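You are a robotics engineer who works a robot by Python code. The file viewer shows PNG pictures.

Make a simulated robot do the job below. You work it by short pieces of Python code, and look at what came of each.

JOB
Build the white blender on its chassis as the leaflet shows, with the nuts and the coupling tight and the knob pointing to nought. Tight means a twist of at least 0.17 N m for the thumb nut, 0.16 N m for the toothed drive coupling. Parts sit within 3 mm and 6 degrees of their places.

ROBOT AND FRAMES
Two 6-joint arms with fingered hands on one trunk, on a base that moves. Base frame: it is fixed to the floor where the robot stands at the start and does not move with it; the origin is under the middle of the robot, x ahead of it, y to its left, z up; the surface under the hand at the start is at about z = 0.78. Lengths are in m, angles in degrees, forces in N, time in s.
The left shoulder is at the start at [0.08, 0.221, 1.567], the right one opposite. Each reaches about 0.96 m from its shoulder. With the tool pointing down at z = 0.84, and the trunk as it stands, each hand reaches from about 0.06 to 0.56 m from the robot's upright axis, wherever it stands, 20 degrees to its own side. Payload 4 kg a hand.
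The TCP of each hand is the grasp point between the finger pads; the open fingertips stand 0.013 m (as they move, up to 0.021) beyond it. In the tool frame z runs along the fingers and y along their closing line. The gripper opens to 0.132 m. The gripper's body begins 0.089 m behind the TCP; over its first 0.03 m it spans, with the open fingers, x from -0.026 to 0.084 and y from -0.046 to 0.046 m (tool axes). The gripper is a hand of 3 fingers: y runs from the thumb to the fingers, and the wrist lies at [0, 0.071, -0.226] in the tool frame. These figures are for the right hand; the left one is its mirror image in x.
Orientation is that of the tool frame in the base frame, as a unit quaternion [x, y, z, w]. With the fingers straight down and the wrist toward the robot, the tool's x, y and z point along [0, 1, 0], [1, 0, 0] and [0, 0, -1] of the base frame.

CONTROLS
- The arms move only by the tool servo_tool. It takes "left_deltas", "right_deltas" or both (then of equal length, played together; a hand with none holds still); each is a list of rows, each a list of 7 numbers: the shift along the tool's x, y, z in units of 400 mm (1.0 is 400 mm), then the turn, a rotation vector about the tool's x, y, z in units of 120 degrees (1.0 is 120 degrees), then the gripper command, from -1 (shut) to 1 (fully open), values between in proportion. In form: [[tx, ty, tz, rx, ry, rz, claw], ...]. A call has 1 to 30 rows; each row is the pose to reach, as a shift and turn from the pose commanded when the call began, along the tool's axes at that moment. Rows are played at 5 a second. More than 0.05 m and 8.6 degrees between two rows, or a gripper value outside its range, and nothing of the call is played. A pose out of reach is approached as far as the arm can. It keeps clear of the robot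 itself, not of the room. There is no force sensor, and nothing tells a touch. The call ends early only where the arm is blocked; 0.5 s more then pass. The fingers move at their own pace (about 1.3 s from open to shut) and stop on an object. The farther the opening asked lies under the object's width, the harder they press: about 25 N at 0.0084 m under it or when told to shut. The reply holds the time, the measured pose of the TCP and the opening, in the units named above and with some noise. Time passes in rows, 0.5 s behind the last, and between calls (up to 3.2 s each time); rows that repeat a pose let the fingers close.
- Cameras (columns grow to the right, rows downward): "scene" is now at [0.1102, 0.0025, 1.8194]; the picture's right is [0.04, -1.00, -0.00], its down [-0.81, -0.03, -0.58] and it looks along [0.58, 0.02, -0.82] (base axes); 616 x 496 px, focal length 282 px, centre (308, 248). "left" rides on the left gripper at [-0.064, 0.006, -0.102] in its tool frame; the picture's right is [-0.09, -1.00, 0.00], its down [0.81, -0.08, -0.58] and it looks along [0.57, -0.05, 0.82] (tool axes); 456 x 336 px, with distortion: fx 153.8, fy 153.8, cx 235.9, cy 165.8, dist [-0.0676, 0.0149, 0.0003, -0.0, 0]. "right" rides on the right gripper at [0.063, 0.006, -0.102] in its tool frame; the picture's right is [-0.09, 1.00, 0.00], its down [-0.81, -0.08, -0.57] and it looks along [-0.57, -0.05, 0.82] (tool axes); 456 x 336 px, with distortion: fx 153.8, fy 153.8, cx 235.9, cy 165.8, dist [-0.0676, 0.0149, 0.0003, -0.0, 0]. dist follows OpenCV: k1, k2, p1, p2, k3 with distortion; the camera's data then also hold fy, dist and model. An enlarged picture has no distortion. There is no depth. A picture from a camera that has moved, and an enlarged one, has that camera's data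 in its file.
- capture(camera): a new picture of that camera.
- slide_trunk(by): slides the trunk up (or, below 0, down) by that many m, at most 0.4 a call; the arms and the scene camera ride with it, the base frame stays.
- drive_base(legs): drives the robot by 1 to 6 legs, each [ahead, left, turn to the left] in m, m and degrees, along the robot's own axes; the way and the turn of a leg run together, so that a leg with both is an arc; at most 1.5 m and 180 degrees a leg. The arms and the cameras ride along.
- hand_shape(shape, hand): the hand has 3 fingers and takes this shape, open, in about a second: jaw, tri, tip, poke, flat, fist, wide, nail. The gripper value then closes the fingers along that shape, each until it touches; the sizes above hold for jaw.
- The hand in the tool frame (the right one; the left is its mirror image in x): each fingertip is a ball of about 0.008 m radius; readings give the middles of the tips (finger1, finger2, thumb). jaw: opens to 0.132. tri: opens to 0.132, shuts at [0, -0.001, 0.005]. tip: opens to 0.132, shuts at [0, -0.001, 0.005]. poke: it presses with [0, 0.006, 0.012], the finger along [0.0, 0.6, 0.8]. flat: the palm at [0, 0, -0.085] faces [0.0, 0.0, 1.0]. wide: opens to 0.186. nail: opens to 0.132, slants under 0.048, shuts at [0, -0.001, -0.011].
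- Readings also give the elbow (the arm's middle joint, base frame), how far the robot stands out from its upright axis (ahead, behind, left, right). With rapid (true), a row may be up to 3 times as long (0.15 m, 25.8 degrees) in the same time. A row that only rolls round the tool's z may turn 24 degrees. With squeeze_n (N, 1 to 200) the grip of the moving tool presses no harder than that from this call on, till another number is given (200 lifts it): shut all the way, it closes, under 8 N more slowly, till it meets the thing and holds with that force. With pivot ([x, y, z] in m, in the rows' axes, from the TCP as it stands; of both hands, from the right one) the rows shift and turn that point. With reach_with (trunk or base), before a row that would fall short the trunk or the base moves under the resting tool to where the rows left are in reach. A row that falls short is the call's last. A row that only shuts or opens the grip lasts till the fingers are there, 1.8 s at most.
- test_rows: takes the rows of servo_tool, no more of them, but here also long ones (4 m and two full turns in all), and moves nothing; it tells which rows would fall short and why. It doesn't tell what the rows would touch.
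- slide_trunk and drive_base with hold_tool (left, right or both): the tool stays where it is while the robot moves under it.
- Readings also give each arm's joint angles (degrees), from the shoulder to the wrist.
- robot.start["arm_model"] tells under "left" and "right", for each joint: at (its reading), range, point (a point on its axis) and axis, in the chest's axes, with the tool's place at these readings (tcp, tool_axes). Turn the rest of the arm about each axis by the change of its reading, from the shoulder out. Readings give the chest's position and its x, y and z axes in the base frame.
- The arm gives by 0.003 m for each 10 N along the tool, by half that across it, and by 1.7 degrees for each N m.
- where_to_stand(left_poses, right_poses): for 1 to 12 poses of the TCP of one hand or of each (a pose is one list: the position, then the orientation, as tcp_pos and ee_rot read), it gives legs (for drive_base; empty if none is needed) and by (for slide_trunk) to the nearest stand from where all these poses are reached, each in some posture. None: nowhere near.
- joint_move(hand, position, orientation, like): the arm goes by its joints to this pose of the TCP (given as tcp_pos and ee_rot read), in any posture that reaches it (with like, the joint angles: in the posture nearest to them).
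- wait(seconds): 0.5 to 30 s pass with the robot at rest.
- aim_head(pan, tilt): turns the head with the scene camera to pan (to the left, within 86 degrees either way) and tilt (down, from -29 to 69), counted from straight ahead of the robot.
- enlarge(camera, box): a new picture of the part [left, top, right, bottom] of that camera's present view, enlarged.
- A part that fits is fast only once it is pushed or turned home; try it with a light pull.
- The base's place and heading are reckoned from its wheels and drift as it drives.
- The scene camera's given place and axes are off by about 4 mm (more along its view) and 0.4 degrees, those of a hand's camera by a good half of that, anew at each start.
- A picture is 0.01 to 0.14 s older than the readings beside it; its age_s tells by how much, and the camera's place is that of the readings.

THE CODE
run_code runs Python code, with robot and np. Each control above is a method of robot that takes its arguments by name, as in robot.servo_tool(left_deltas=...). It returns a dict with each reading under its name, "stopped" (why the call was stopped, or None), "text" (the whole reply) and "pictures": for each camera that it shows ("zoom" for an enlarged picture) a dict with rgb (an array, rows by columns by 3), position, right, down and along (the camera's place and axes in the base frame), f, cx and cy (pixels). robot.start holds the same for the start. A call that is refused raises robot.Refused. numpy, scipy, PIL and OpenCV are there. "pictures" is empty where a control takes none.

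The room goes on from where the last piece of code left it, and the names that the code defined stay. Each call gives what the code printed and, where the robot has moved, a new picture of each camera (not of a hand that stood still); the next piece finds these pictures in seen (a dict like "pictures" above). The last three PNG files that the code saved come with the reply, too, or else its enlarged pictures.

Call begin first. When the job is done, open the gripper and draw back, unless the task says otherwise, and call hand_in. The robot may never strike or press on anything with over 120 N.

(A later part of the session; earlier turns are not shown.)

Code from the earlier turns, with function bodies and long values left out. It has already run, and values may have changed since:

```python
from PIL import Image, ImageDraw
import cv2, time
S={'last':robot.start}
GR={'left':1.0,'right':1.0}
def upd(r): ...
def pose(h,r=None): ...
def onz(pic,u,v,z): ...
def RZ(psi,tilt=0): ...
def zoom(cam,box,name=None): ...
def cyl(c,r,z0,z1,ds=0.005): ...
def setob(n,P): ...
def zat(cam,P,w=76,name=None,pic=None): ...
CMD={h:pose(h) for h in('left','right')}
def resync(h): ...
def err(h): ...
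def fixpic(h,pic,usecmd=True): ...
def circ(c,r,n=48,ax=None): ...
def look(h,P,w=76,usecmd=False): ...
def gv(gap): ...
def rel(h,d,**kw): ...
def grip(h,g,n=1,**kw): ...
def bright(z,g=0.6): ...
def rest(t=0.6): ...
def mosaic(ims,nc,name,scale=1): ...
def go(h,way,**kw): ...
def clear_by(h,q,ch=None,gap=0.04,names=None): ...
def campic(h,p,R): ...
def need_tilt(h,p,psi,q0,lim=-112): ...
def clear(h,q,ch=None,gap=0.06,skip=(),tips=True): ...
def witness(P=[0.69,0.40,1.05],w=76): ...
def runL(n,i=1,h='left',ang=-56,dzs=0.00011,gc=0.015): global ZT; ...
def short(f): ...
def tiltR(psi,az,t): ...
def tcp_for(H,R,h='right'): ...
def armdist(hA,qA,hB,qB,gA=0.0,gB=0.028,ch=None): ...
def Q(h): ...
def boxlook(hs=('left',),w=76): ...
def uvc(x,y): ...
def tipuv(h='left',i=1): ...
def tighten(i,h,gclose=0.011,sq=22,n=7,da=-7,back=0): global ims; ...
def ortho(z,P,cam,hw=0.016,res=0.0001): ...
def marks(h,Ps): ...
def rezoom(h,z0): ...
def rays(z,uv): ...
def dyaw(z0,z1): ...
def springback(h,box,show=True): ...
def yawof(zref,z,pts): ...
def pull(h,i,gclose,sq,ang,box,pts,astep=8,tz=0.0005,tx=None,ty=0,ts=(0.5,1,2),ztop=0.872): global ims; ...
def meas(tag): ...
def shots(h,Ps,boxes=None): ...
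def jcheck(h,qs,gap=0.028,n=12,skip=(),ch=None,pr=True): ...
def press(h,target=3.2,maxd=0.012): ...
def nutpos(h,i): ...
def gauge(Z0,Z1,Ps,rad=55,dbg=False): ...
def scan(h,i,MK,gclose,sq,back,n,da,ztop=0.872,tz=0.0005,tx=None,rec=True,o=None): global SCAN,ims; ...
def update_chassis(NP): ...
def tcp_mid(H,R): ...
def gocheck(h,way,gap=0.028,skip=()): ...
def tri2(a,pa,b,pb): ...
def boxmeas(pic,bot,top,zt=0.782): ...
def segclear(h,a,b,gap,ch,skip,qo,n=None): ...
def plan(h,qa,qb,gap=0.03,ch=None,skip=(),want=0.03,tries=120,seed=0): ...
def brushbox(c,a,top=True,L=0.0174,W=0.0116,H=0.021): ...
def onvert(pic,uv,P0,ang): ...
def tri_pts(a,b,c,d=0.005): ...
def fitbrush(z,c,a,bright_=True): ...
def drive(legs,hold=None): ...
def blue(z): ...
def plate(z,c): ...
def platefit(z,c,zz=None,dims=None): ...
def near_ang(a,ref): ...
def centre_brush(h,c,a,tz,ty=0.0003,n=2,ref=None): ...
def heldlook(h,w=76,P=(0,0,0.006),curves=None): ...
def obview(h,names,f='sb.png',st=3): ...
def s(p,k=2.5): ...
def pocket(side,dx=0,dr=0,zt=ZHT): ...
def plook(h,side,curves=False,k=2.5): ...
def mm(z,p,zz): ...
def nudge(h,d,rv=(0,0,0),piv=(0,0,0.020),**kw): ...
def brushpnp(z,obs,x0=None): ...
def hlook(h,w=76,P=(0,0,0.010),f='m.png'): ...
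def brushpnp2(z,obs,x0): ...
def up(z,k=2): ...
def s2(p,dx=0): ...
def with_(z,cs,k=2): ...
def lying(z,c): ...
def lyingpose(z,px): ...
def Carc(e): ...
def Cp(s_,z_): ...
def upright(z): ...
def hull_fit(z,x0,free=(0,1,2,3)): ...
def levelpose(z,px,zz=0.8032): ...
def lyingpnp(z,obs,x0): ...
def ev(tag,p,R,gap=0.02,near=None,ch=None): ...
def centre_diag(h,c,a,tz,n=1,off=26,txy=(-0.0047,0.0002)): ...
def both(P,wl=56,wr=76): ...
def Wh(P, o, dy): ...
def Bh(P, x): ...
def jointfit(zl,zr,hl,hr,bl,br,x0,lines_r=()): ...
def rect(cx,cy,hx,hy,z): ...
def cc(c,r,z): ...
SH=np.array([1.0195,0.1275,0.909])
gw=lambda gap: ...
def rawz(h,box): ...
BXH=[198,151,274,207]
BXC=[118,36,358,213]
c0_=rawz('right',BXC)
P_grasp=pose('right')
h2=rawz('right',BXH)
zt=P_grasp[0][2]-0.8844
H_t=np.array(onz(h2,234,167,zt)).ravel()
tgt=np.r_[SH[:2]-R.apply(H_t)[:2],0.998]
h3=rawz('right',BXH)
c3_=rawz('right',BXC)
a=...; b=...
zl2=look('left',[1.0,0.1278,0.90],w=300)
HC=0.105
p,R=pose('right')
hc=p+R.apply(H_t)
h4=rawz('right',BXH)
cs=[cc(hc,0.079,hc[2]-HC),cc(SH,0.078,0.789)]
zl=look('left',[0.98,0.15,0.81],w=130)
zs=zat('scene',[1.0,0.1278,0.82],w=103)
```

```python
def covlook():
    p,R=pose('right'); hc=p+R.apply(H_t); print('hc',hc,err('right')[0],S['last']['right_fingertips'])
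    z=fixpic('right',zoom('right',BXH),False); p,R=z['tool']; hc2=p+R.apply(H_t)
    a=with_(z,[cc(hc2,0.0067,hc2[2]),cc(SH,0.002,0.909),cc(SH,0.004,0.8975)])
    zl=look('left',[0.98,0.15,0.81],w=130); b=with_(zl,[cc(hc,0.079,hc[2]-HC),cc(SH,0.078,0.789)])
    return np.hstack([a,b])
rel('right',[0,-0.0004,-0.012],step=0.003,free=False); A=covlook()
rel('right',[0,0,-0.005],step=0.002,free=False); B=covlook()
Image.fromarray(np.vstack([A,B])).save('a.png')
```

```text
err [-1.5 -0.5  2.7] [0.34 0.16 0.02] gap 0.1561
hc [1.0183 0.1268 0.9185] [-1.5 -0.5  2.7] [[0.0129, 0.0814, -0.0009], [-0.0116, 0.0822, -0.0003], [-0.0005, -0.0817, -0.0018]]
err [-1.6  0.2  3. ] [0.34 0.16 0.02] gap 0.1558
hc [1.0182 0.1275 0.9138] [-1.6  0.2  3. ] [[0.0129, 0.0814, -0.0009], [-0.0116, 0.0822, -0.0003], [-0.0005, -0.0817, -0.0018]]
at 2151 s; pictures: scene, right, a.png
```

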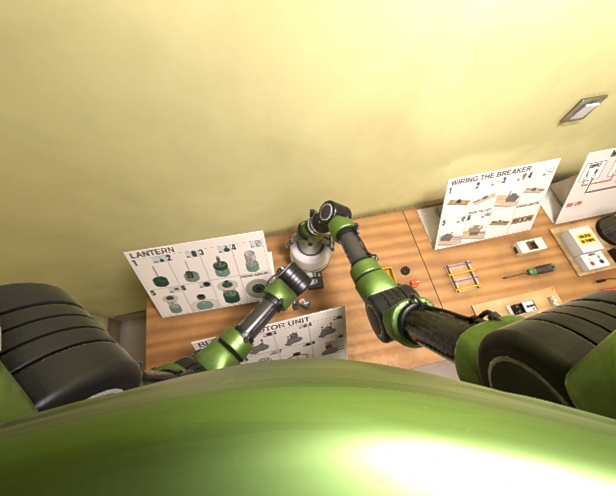

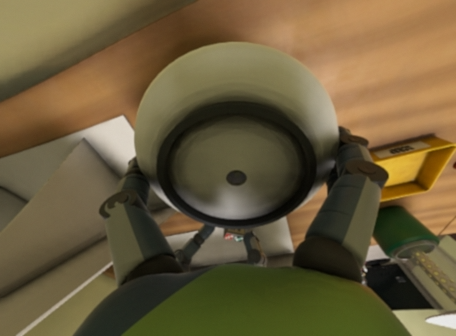

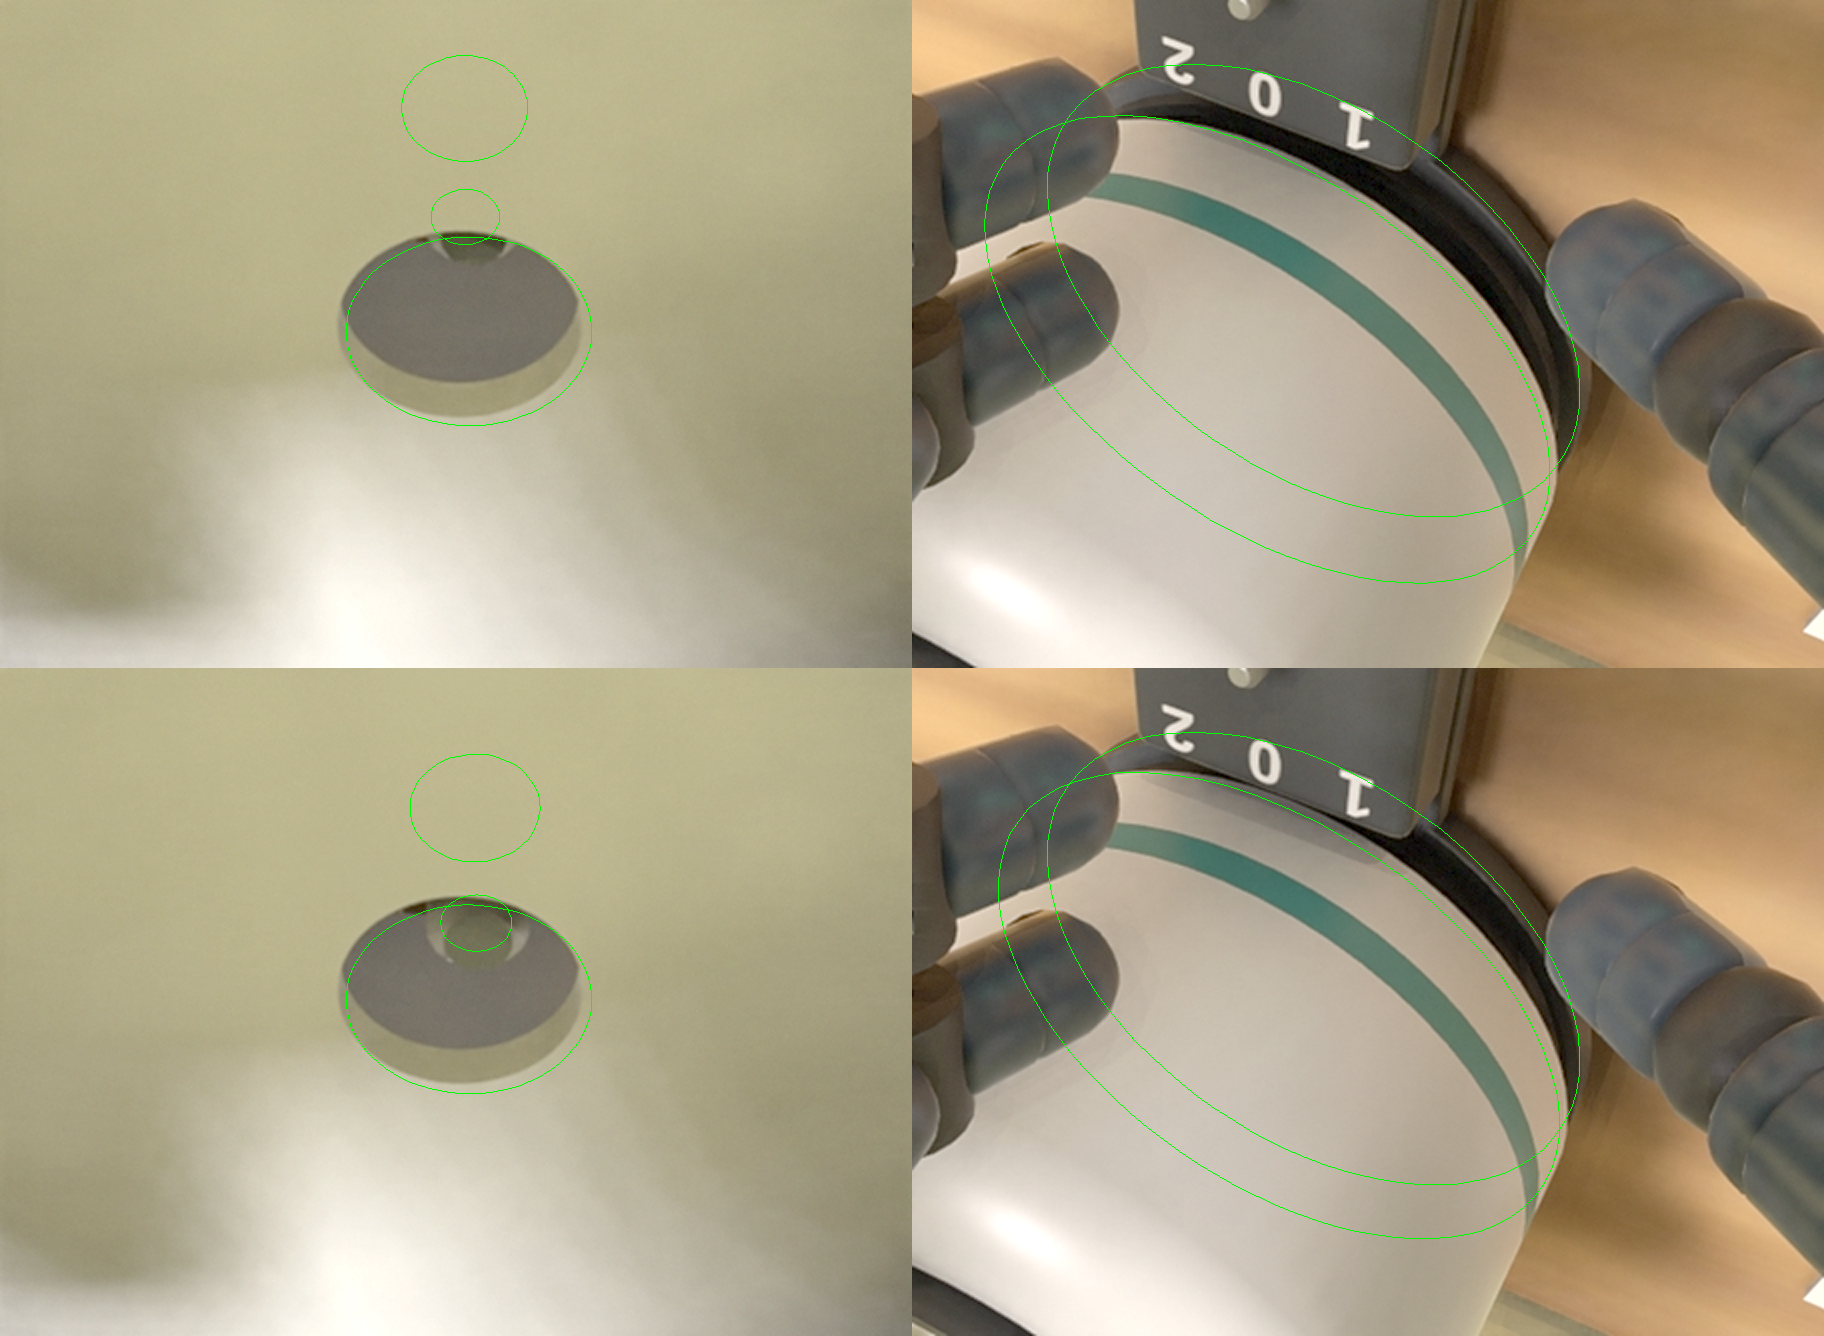

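```python
rel('right',[0,-0.0009,-0.005],step=0.002,free=False); A=covlook()
rel('right',[0,0,-0.007],step=0.002,free=False); B=covlook()
Image.fromarray(np.vstack([A,B])).save('a.png')
```

```text
err [ 0.3 -0.3  2.2] [0.34 0.16 0.02] gap 0.1558
hc [1.0201 0.1261 0.908 ] [ 0.3 -0.3  2.2] [[0.0129, 0.0814, -0.0009], [-0.0116, 0.0822, -0.0003], [-0.0005, -0.0817, -0.0018]]
err [-0.8 -0.   1.6] [0.34 0.16 0.02] gap 0.1558
hc [1.019  0.1264 0.9004] [-0.8 -0.   1.6] [[0.0129, 0.0814, -0.0009], [-0.0116, 0.0822, -0.0003], [-0.0005, -0.0817, -0.0018]]
at 2154 s; pictures: scene, right, a.png
```

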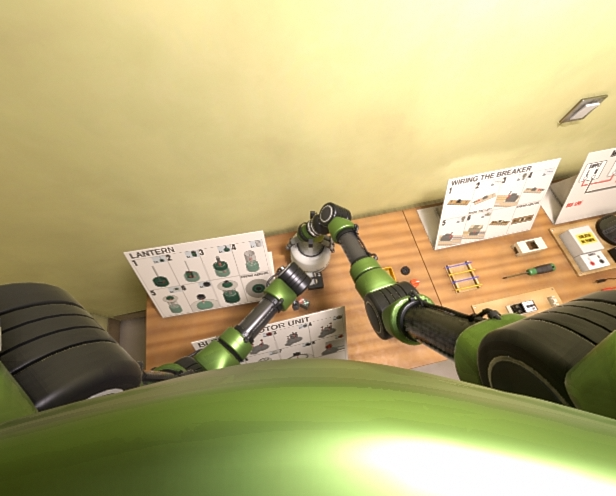

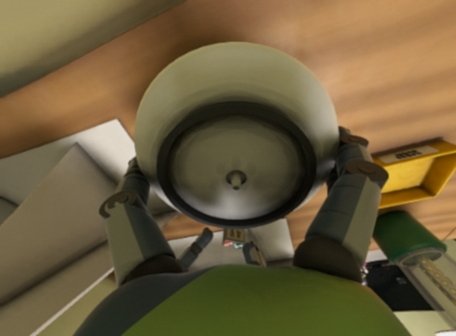

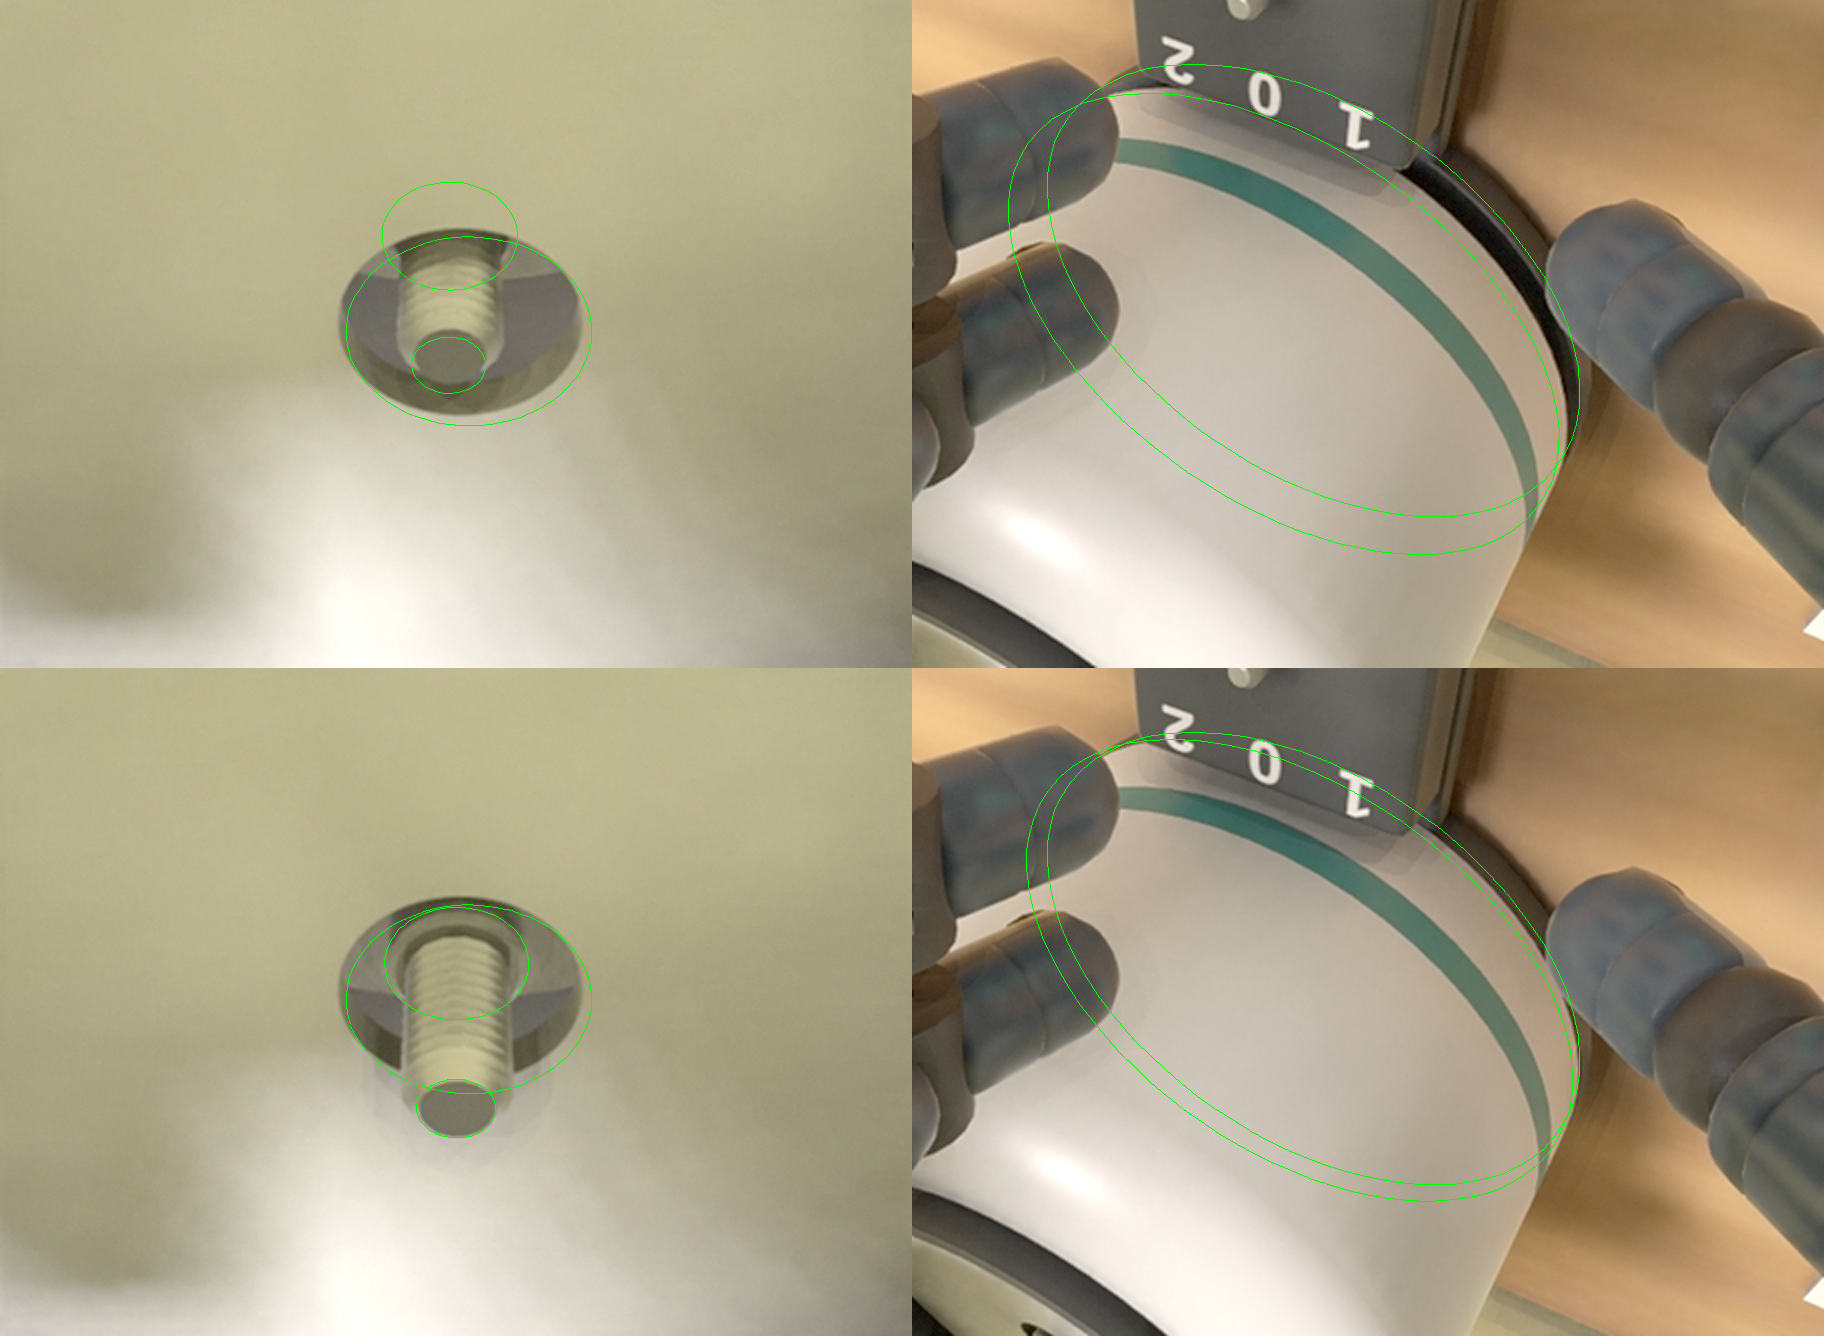

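```python
L=[]
for k in range(3):
    rel('right',[0,0,-0.0025],step=0.001,free=False,quiet=True); L.append(covlook())
Image.fromarray(np.vstack(L)).resize((1368,1503)).save('a.png')
```

```text
hc [1.0191 0.1258 0.9   ] [-0.6 -0.5  3.7] [[0.0118, 0.0814, 0.0002], [-0.012, 0.0813, 0.0], [-0.0001, -0.0811, -0.0006]]
hc [1.0195 0.1257 0.9004] [-0.1 -0.6  6.6] [[0.0118, 0.0814, 0.0002], [-0.012, 0.0813, 0.0], [-0.0001, -0.0811, -0.0006]]
hc [1.0196 0.1259 0.8999] [-0.  -0.4  8.6] [[0.0118, 0.0814, 0.0002], [-0.0125, 0.0819, 0.0001], [-0.0001, -0.0811, -0.0006]]
at 2158 s; pictures: scene, a.png
```

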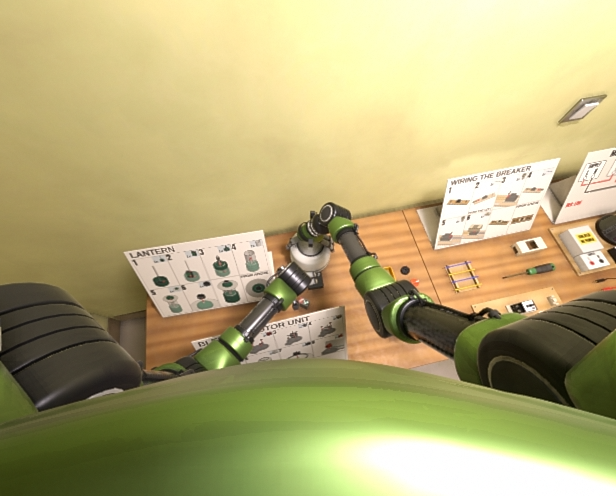

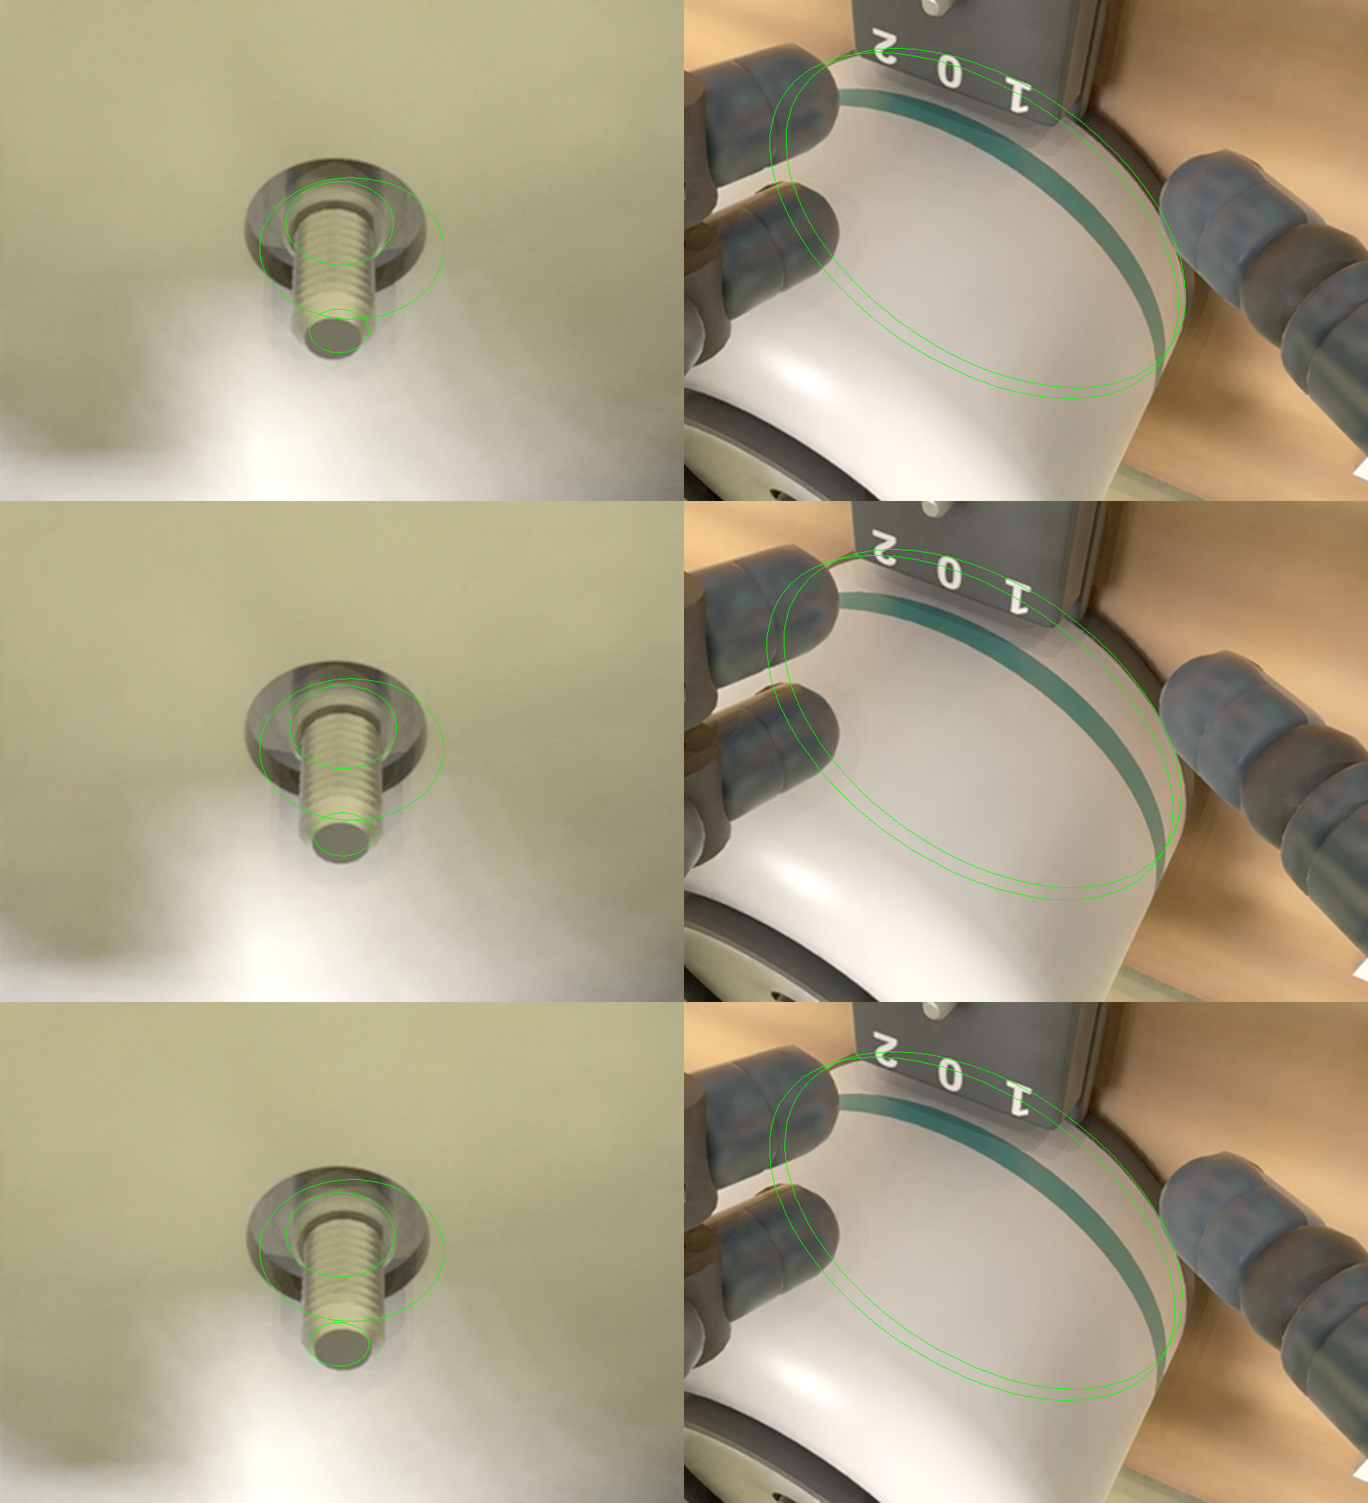

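```python
rel('right',[0,0,0.004],step=0.002,free=False)
Pq=SH+0.079*np.array([np.cos(np.radians(140)),np.sin(np.radians(140)),0]); Pq[2]=0.79
z1=look('left',Pq,w=50)
Pq2=SH+0.079*np.array([np.cos(np.radians(100)),np.sin(np.radians(100)),0]); Pq2[2]=0.79
z2=look('left',Pq2,w=50)
z3=fixpic('right',zoom('right',[216,160,256,190]),False)
Image.fromarray(np.vstack([np.hstack([up(z1),up(z2)]),np.hstack([up(z3),cv2.resize(up(look('left',[1.0185,0.1275,0.9],w=50)),(up(z3).shape[1],up(z3).shape[0]))])])).save('a.png') if up(z1).shape[1]==up(z3).shape[1] else [Image.fromarray(up(k)).save(n+'.png') for k,n in zip((z1,z2,z3),'abm')]
```

```text
err [-0.1 -0.5  5.1] [ 0.46 -0.07 -0.09] gap 0.1547
at 2159 s; pictures: scene, a.png
```

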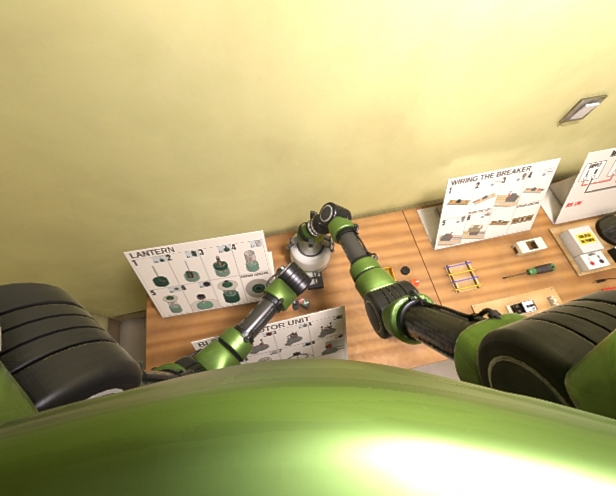

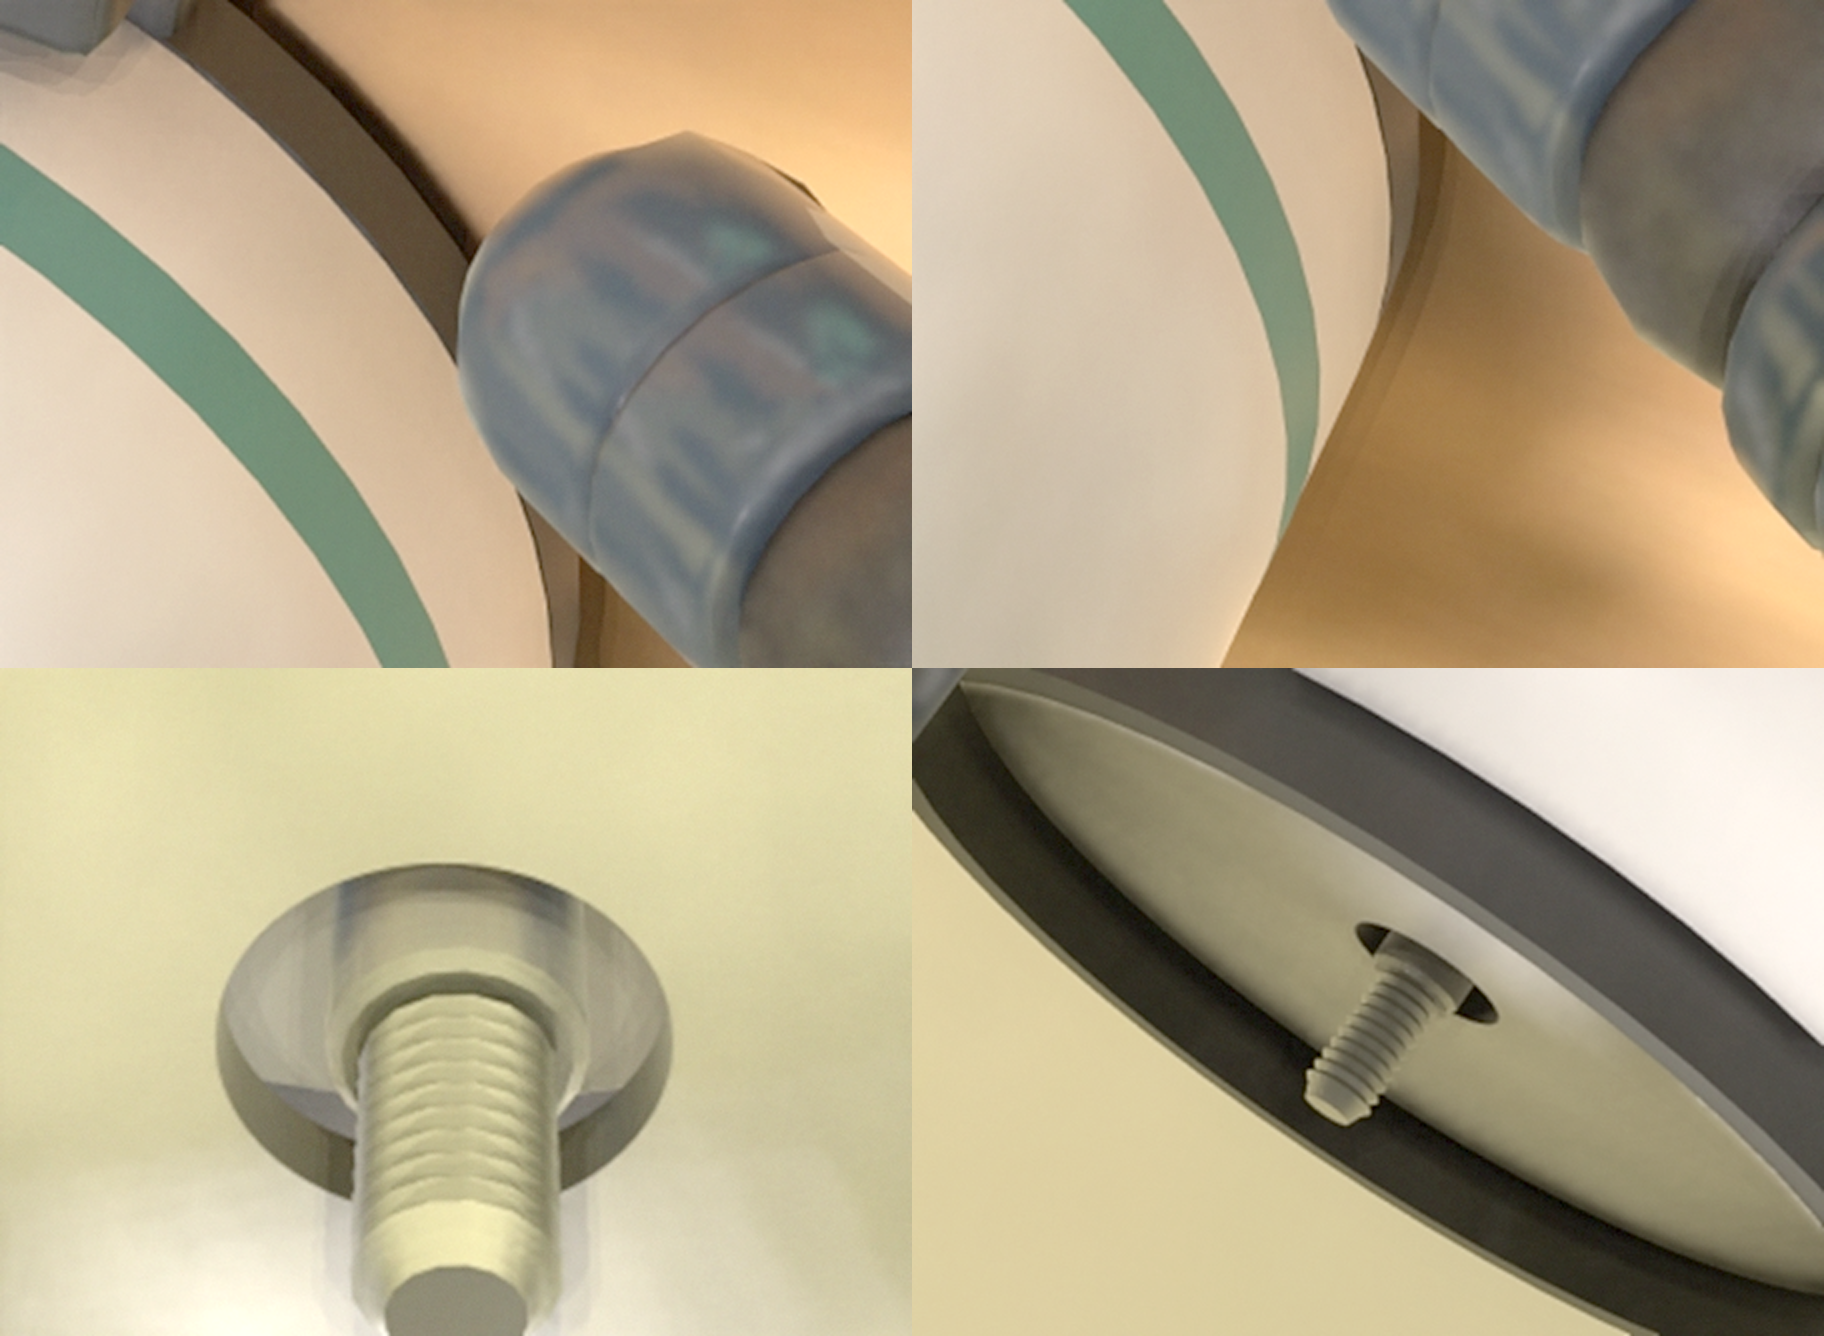

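```python
rel('right',[0,0,0.002],step=0.002,free=False)
for gp in (0.153,0.162,0.175,0.186): grip('right',min(1,gw(gp)),2)
rest(0.5); resync('right')
rel('right',[0,0,0.09],step=0.015)
z=look('right',SH,w=170); z2=look('right',SH,w=40)
z3=look('left',[1.0185,0.1275,0.9],w=50)
Image.fromarray(np.vstack([np.hstack([up(z),up(z2)]),np.hstack([up(z3),up(look('left',Pq,w=50))])])).save('a.png')
```

```text
err [-0.3 -0.6  3.5] [ 0.46 -0.07 -0.09] gap 0.1546
gap 0.1546 [[0.0123, 0.0832, -0.0004], [-0.0118, 0.083, -0.001], [-0.0003, -0.0834, -0.0007]] 
gap 0.163 [[0.012, 0.0878, -0.0042], [-0.0121, 0.088, -0.004], [0.0004, -0.0892, -0.0043]] 
gap 0.1759 [[0.0114, 0.0958, -0.0084], [-0.0119, 0.0957, -0.0091], [0.0003, -0.0966, -0.0096]] 
gap 0.1853 [[0.012, 0.1023, -0.0135], [-0.0115, 0.1019, -0.0122], [0.0003, -0.1017, -0.0134]] 
err [-0.7  1.2 -2.2] [0. 0. 0.] gap 0.1852
at 2167 s; pictures: scene, right, a.png
```

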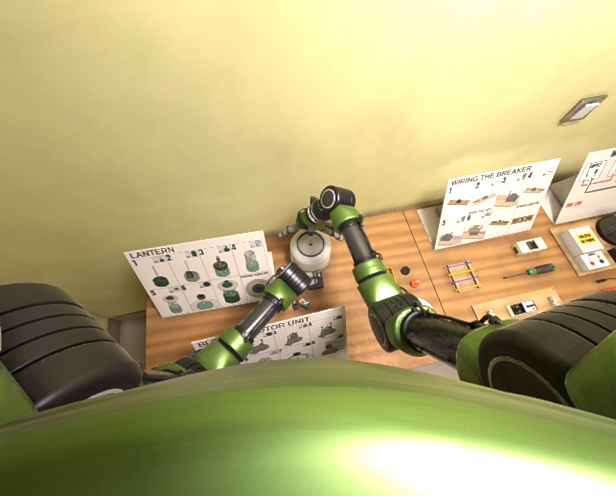

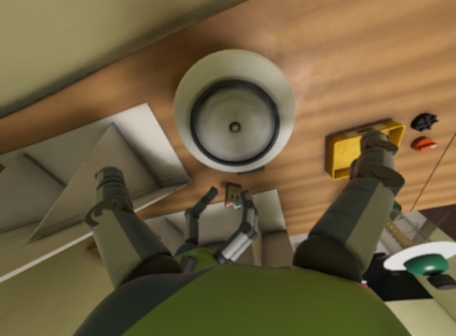

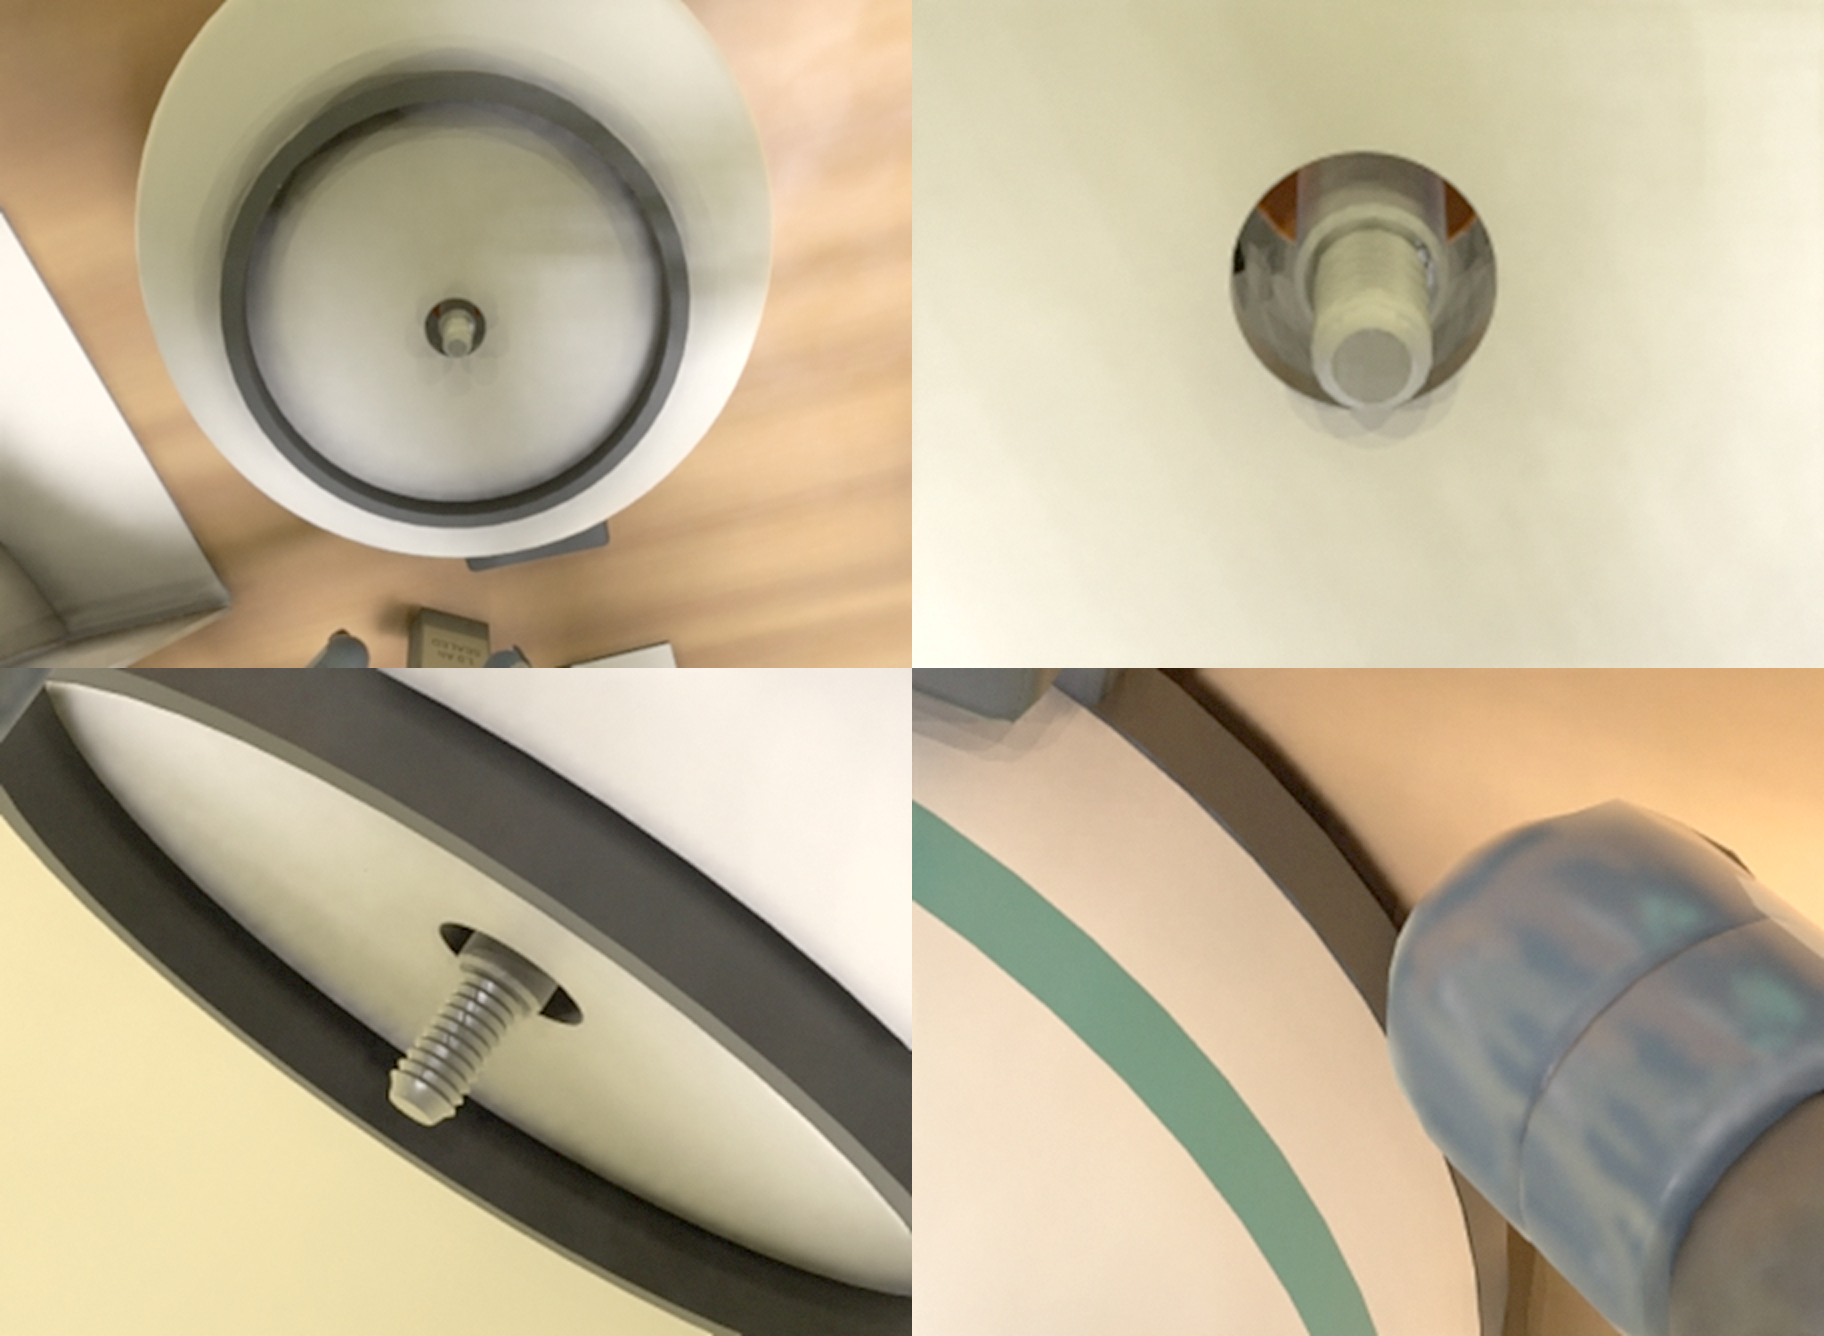

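```python
ZT=0.8955
setob('cover',np.vstack([cyl(SH[:2],0.078,0.782,0.875,0.005),cyl(SH[:2],0.071,0.885,0.887,0.003),cyl(SH[:2],0.05,0.896,0.902,0.003),cyl(SH[:2],0.045,0.896,0.902,0.003)]+[circ([SH[0],SH[1],ZT],r,60) for r in (0.01,0.02,0.03,0.04,0.06)]))
go('right',[(np.array([1.03,-0.06,0.99]),RZ(-90))])
r=upd(robot.hand_shape(shape='jaw',hand='right')); GR['right']=1.0; print(r['right_shape'],r['right_finger_gap'])
go('right',[(np.array([1.05,-0.10,0.86]),RZ(-120))],g=gv(0.06))
zr=look('right',[1.02,0.05,0.80],w=130); Image.fromarray(up(zr,3)).save('a.png')
```

```text
check ((0.046, 'shaft', 'hand0'), 0.0, 4, array([  6.,  10.,   0.,  87.,  40., -99.,  90.]))
err [-0.3 -0.2 -0.4] [ 0.46 -0.34 -0.23] gap 0.1852
jaw 0.132
check ((0.043, 'tray', 'hand2'), 0.0, 7, array([ 10.,  12.,   0.,  61.,  42., -64.,  94.]))
err [ 0.5  0.2 -0.5] [ 0.33 -0.09 -0.13] gap 0.0594
at 2173 s; pictures: scene, right, a.png
```

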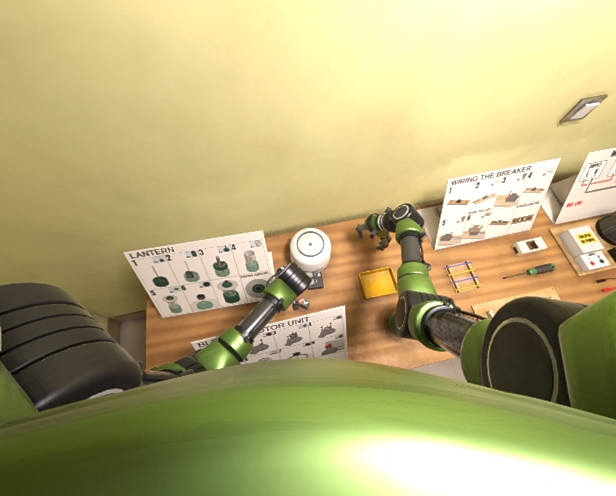

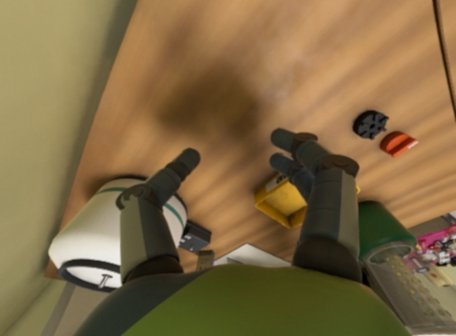

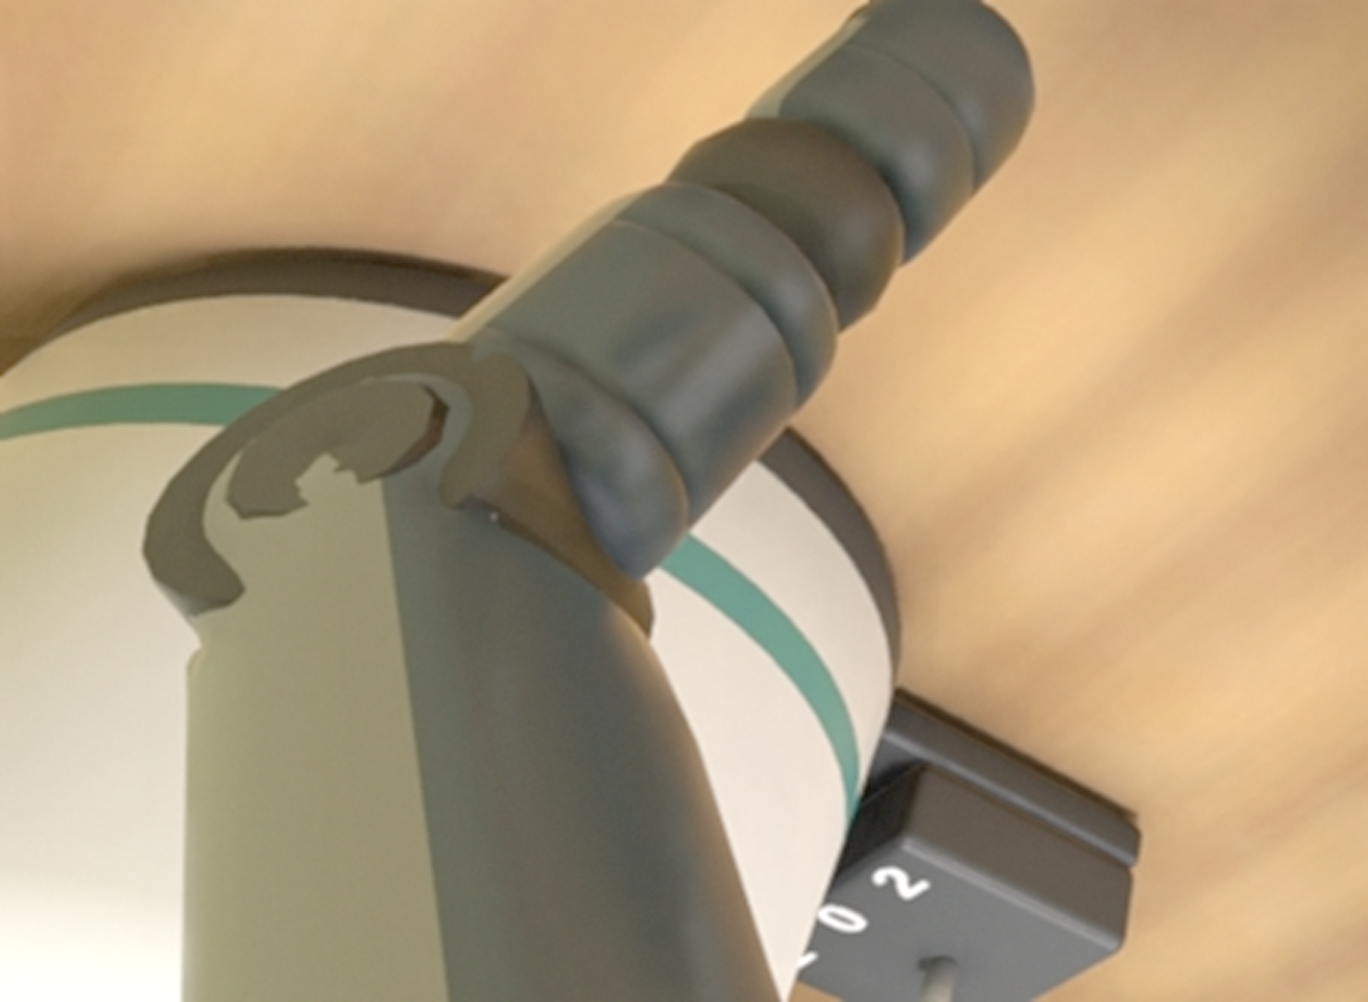

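```python
zc1=look('right',[0.955,-0.24,0.79],w=60); zk1=look('right',[0.897,-0.268,0.79],w=60)
Image.fromarray(np.hstack([up(zc1),up(zk1)])).save('a.png')
zs=zat('scene',[0.93,-0.25,0.79],w=103)
for psi in (-150,-120,-90,-60,-30,0):
    ev('cpl %d'%psi,[0.955,-0.24,0.797],RZ(psi),0.05)
for psi in (-150,-120,-90,-60,-30,0,30):
    ev('top %d'%psi,[1.0195,0.1275,0.915],RZ(psi),0.05)
```

```text
cpl -150 [ 31.   6.   0.  57.  46. -51.  93.] 0.0 {'tray': (23, 'hand3')}
cpl -120 [ 33.  13.   0.  48.  43. -69.  68.] 0.0 {'tray': (5, 'hand3')}
cpl -90 [ 31.  21.   0.  34.  34. -81.  46.] 0.0 {'tray': (-4, 'hand3')}
cpl -60 [ 28.  34.   0.  12.  20. -81.  23.] 1.9 {'tray': (-3, 'hand3')}
cpl -30 [ 24.  34.   0.  12.   4. -84.   5.] 7.0 {'tray': (7, 'hand3')}
cpl 0 [ 19.  34.   0.  12. -12. -83. -14.] 5.3 {'tray': (27, 'hand3')}
top -150 [-25.   6.   0.  78.   6. -44. 172.] 2.5 {'cover': (-2, 'hand1'), 'nuts': (24, 'hand1')}
top -120 [-21.   8.   0.  75.  30. -55. 130.] 0.0 {'cover': (-2, 'hand2'), 'nuts': (25, 'hand2')}
top -90 [-18.  14.   0.  68.  40. -72.  99.] 0.0 {'cover': (-2, 'hand1'), 'nuts': (25, 'hand2')}
top -60 [-18.  20.   0.  58.  39. -89.  74.] 0.0 {'cover': (-2, 'hand1'), 'nuts': (28, 'hand0')}
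top -30 [ -20.   28.    0.   47.   30. -101.   49.] 0.0 {'cover': (-2, 'hand2'), 'nuts': (24, 'hand1')}
top 0 [ -23.   34.    0.   36.   15. -107.   23.] 0.0 {'cover': (-2, 'hand2'), 'nuts': (23, 'hand1')}
top 30 [ -27.   36.    0.   32.   -2. -108.   -3.] 0.0 {'cover': (-2, 'hand1'), 'nuts': (23, 'hand2')}
at 2173 s; pictures: a.png
```

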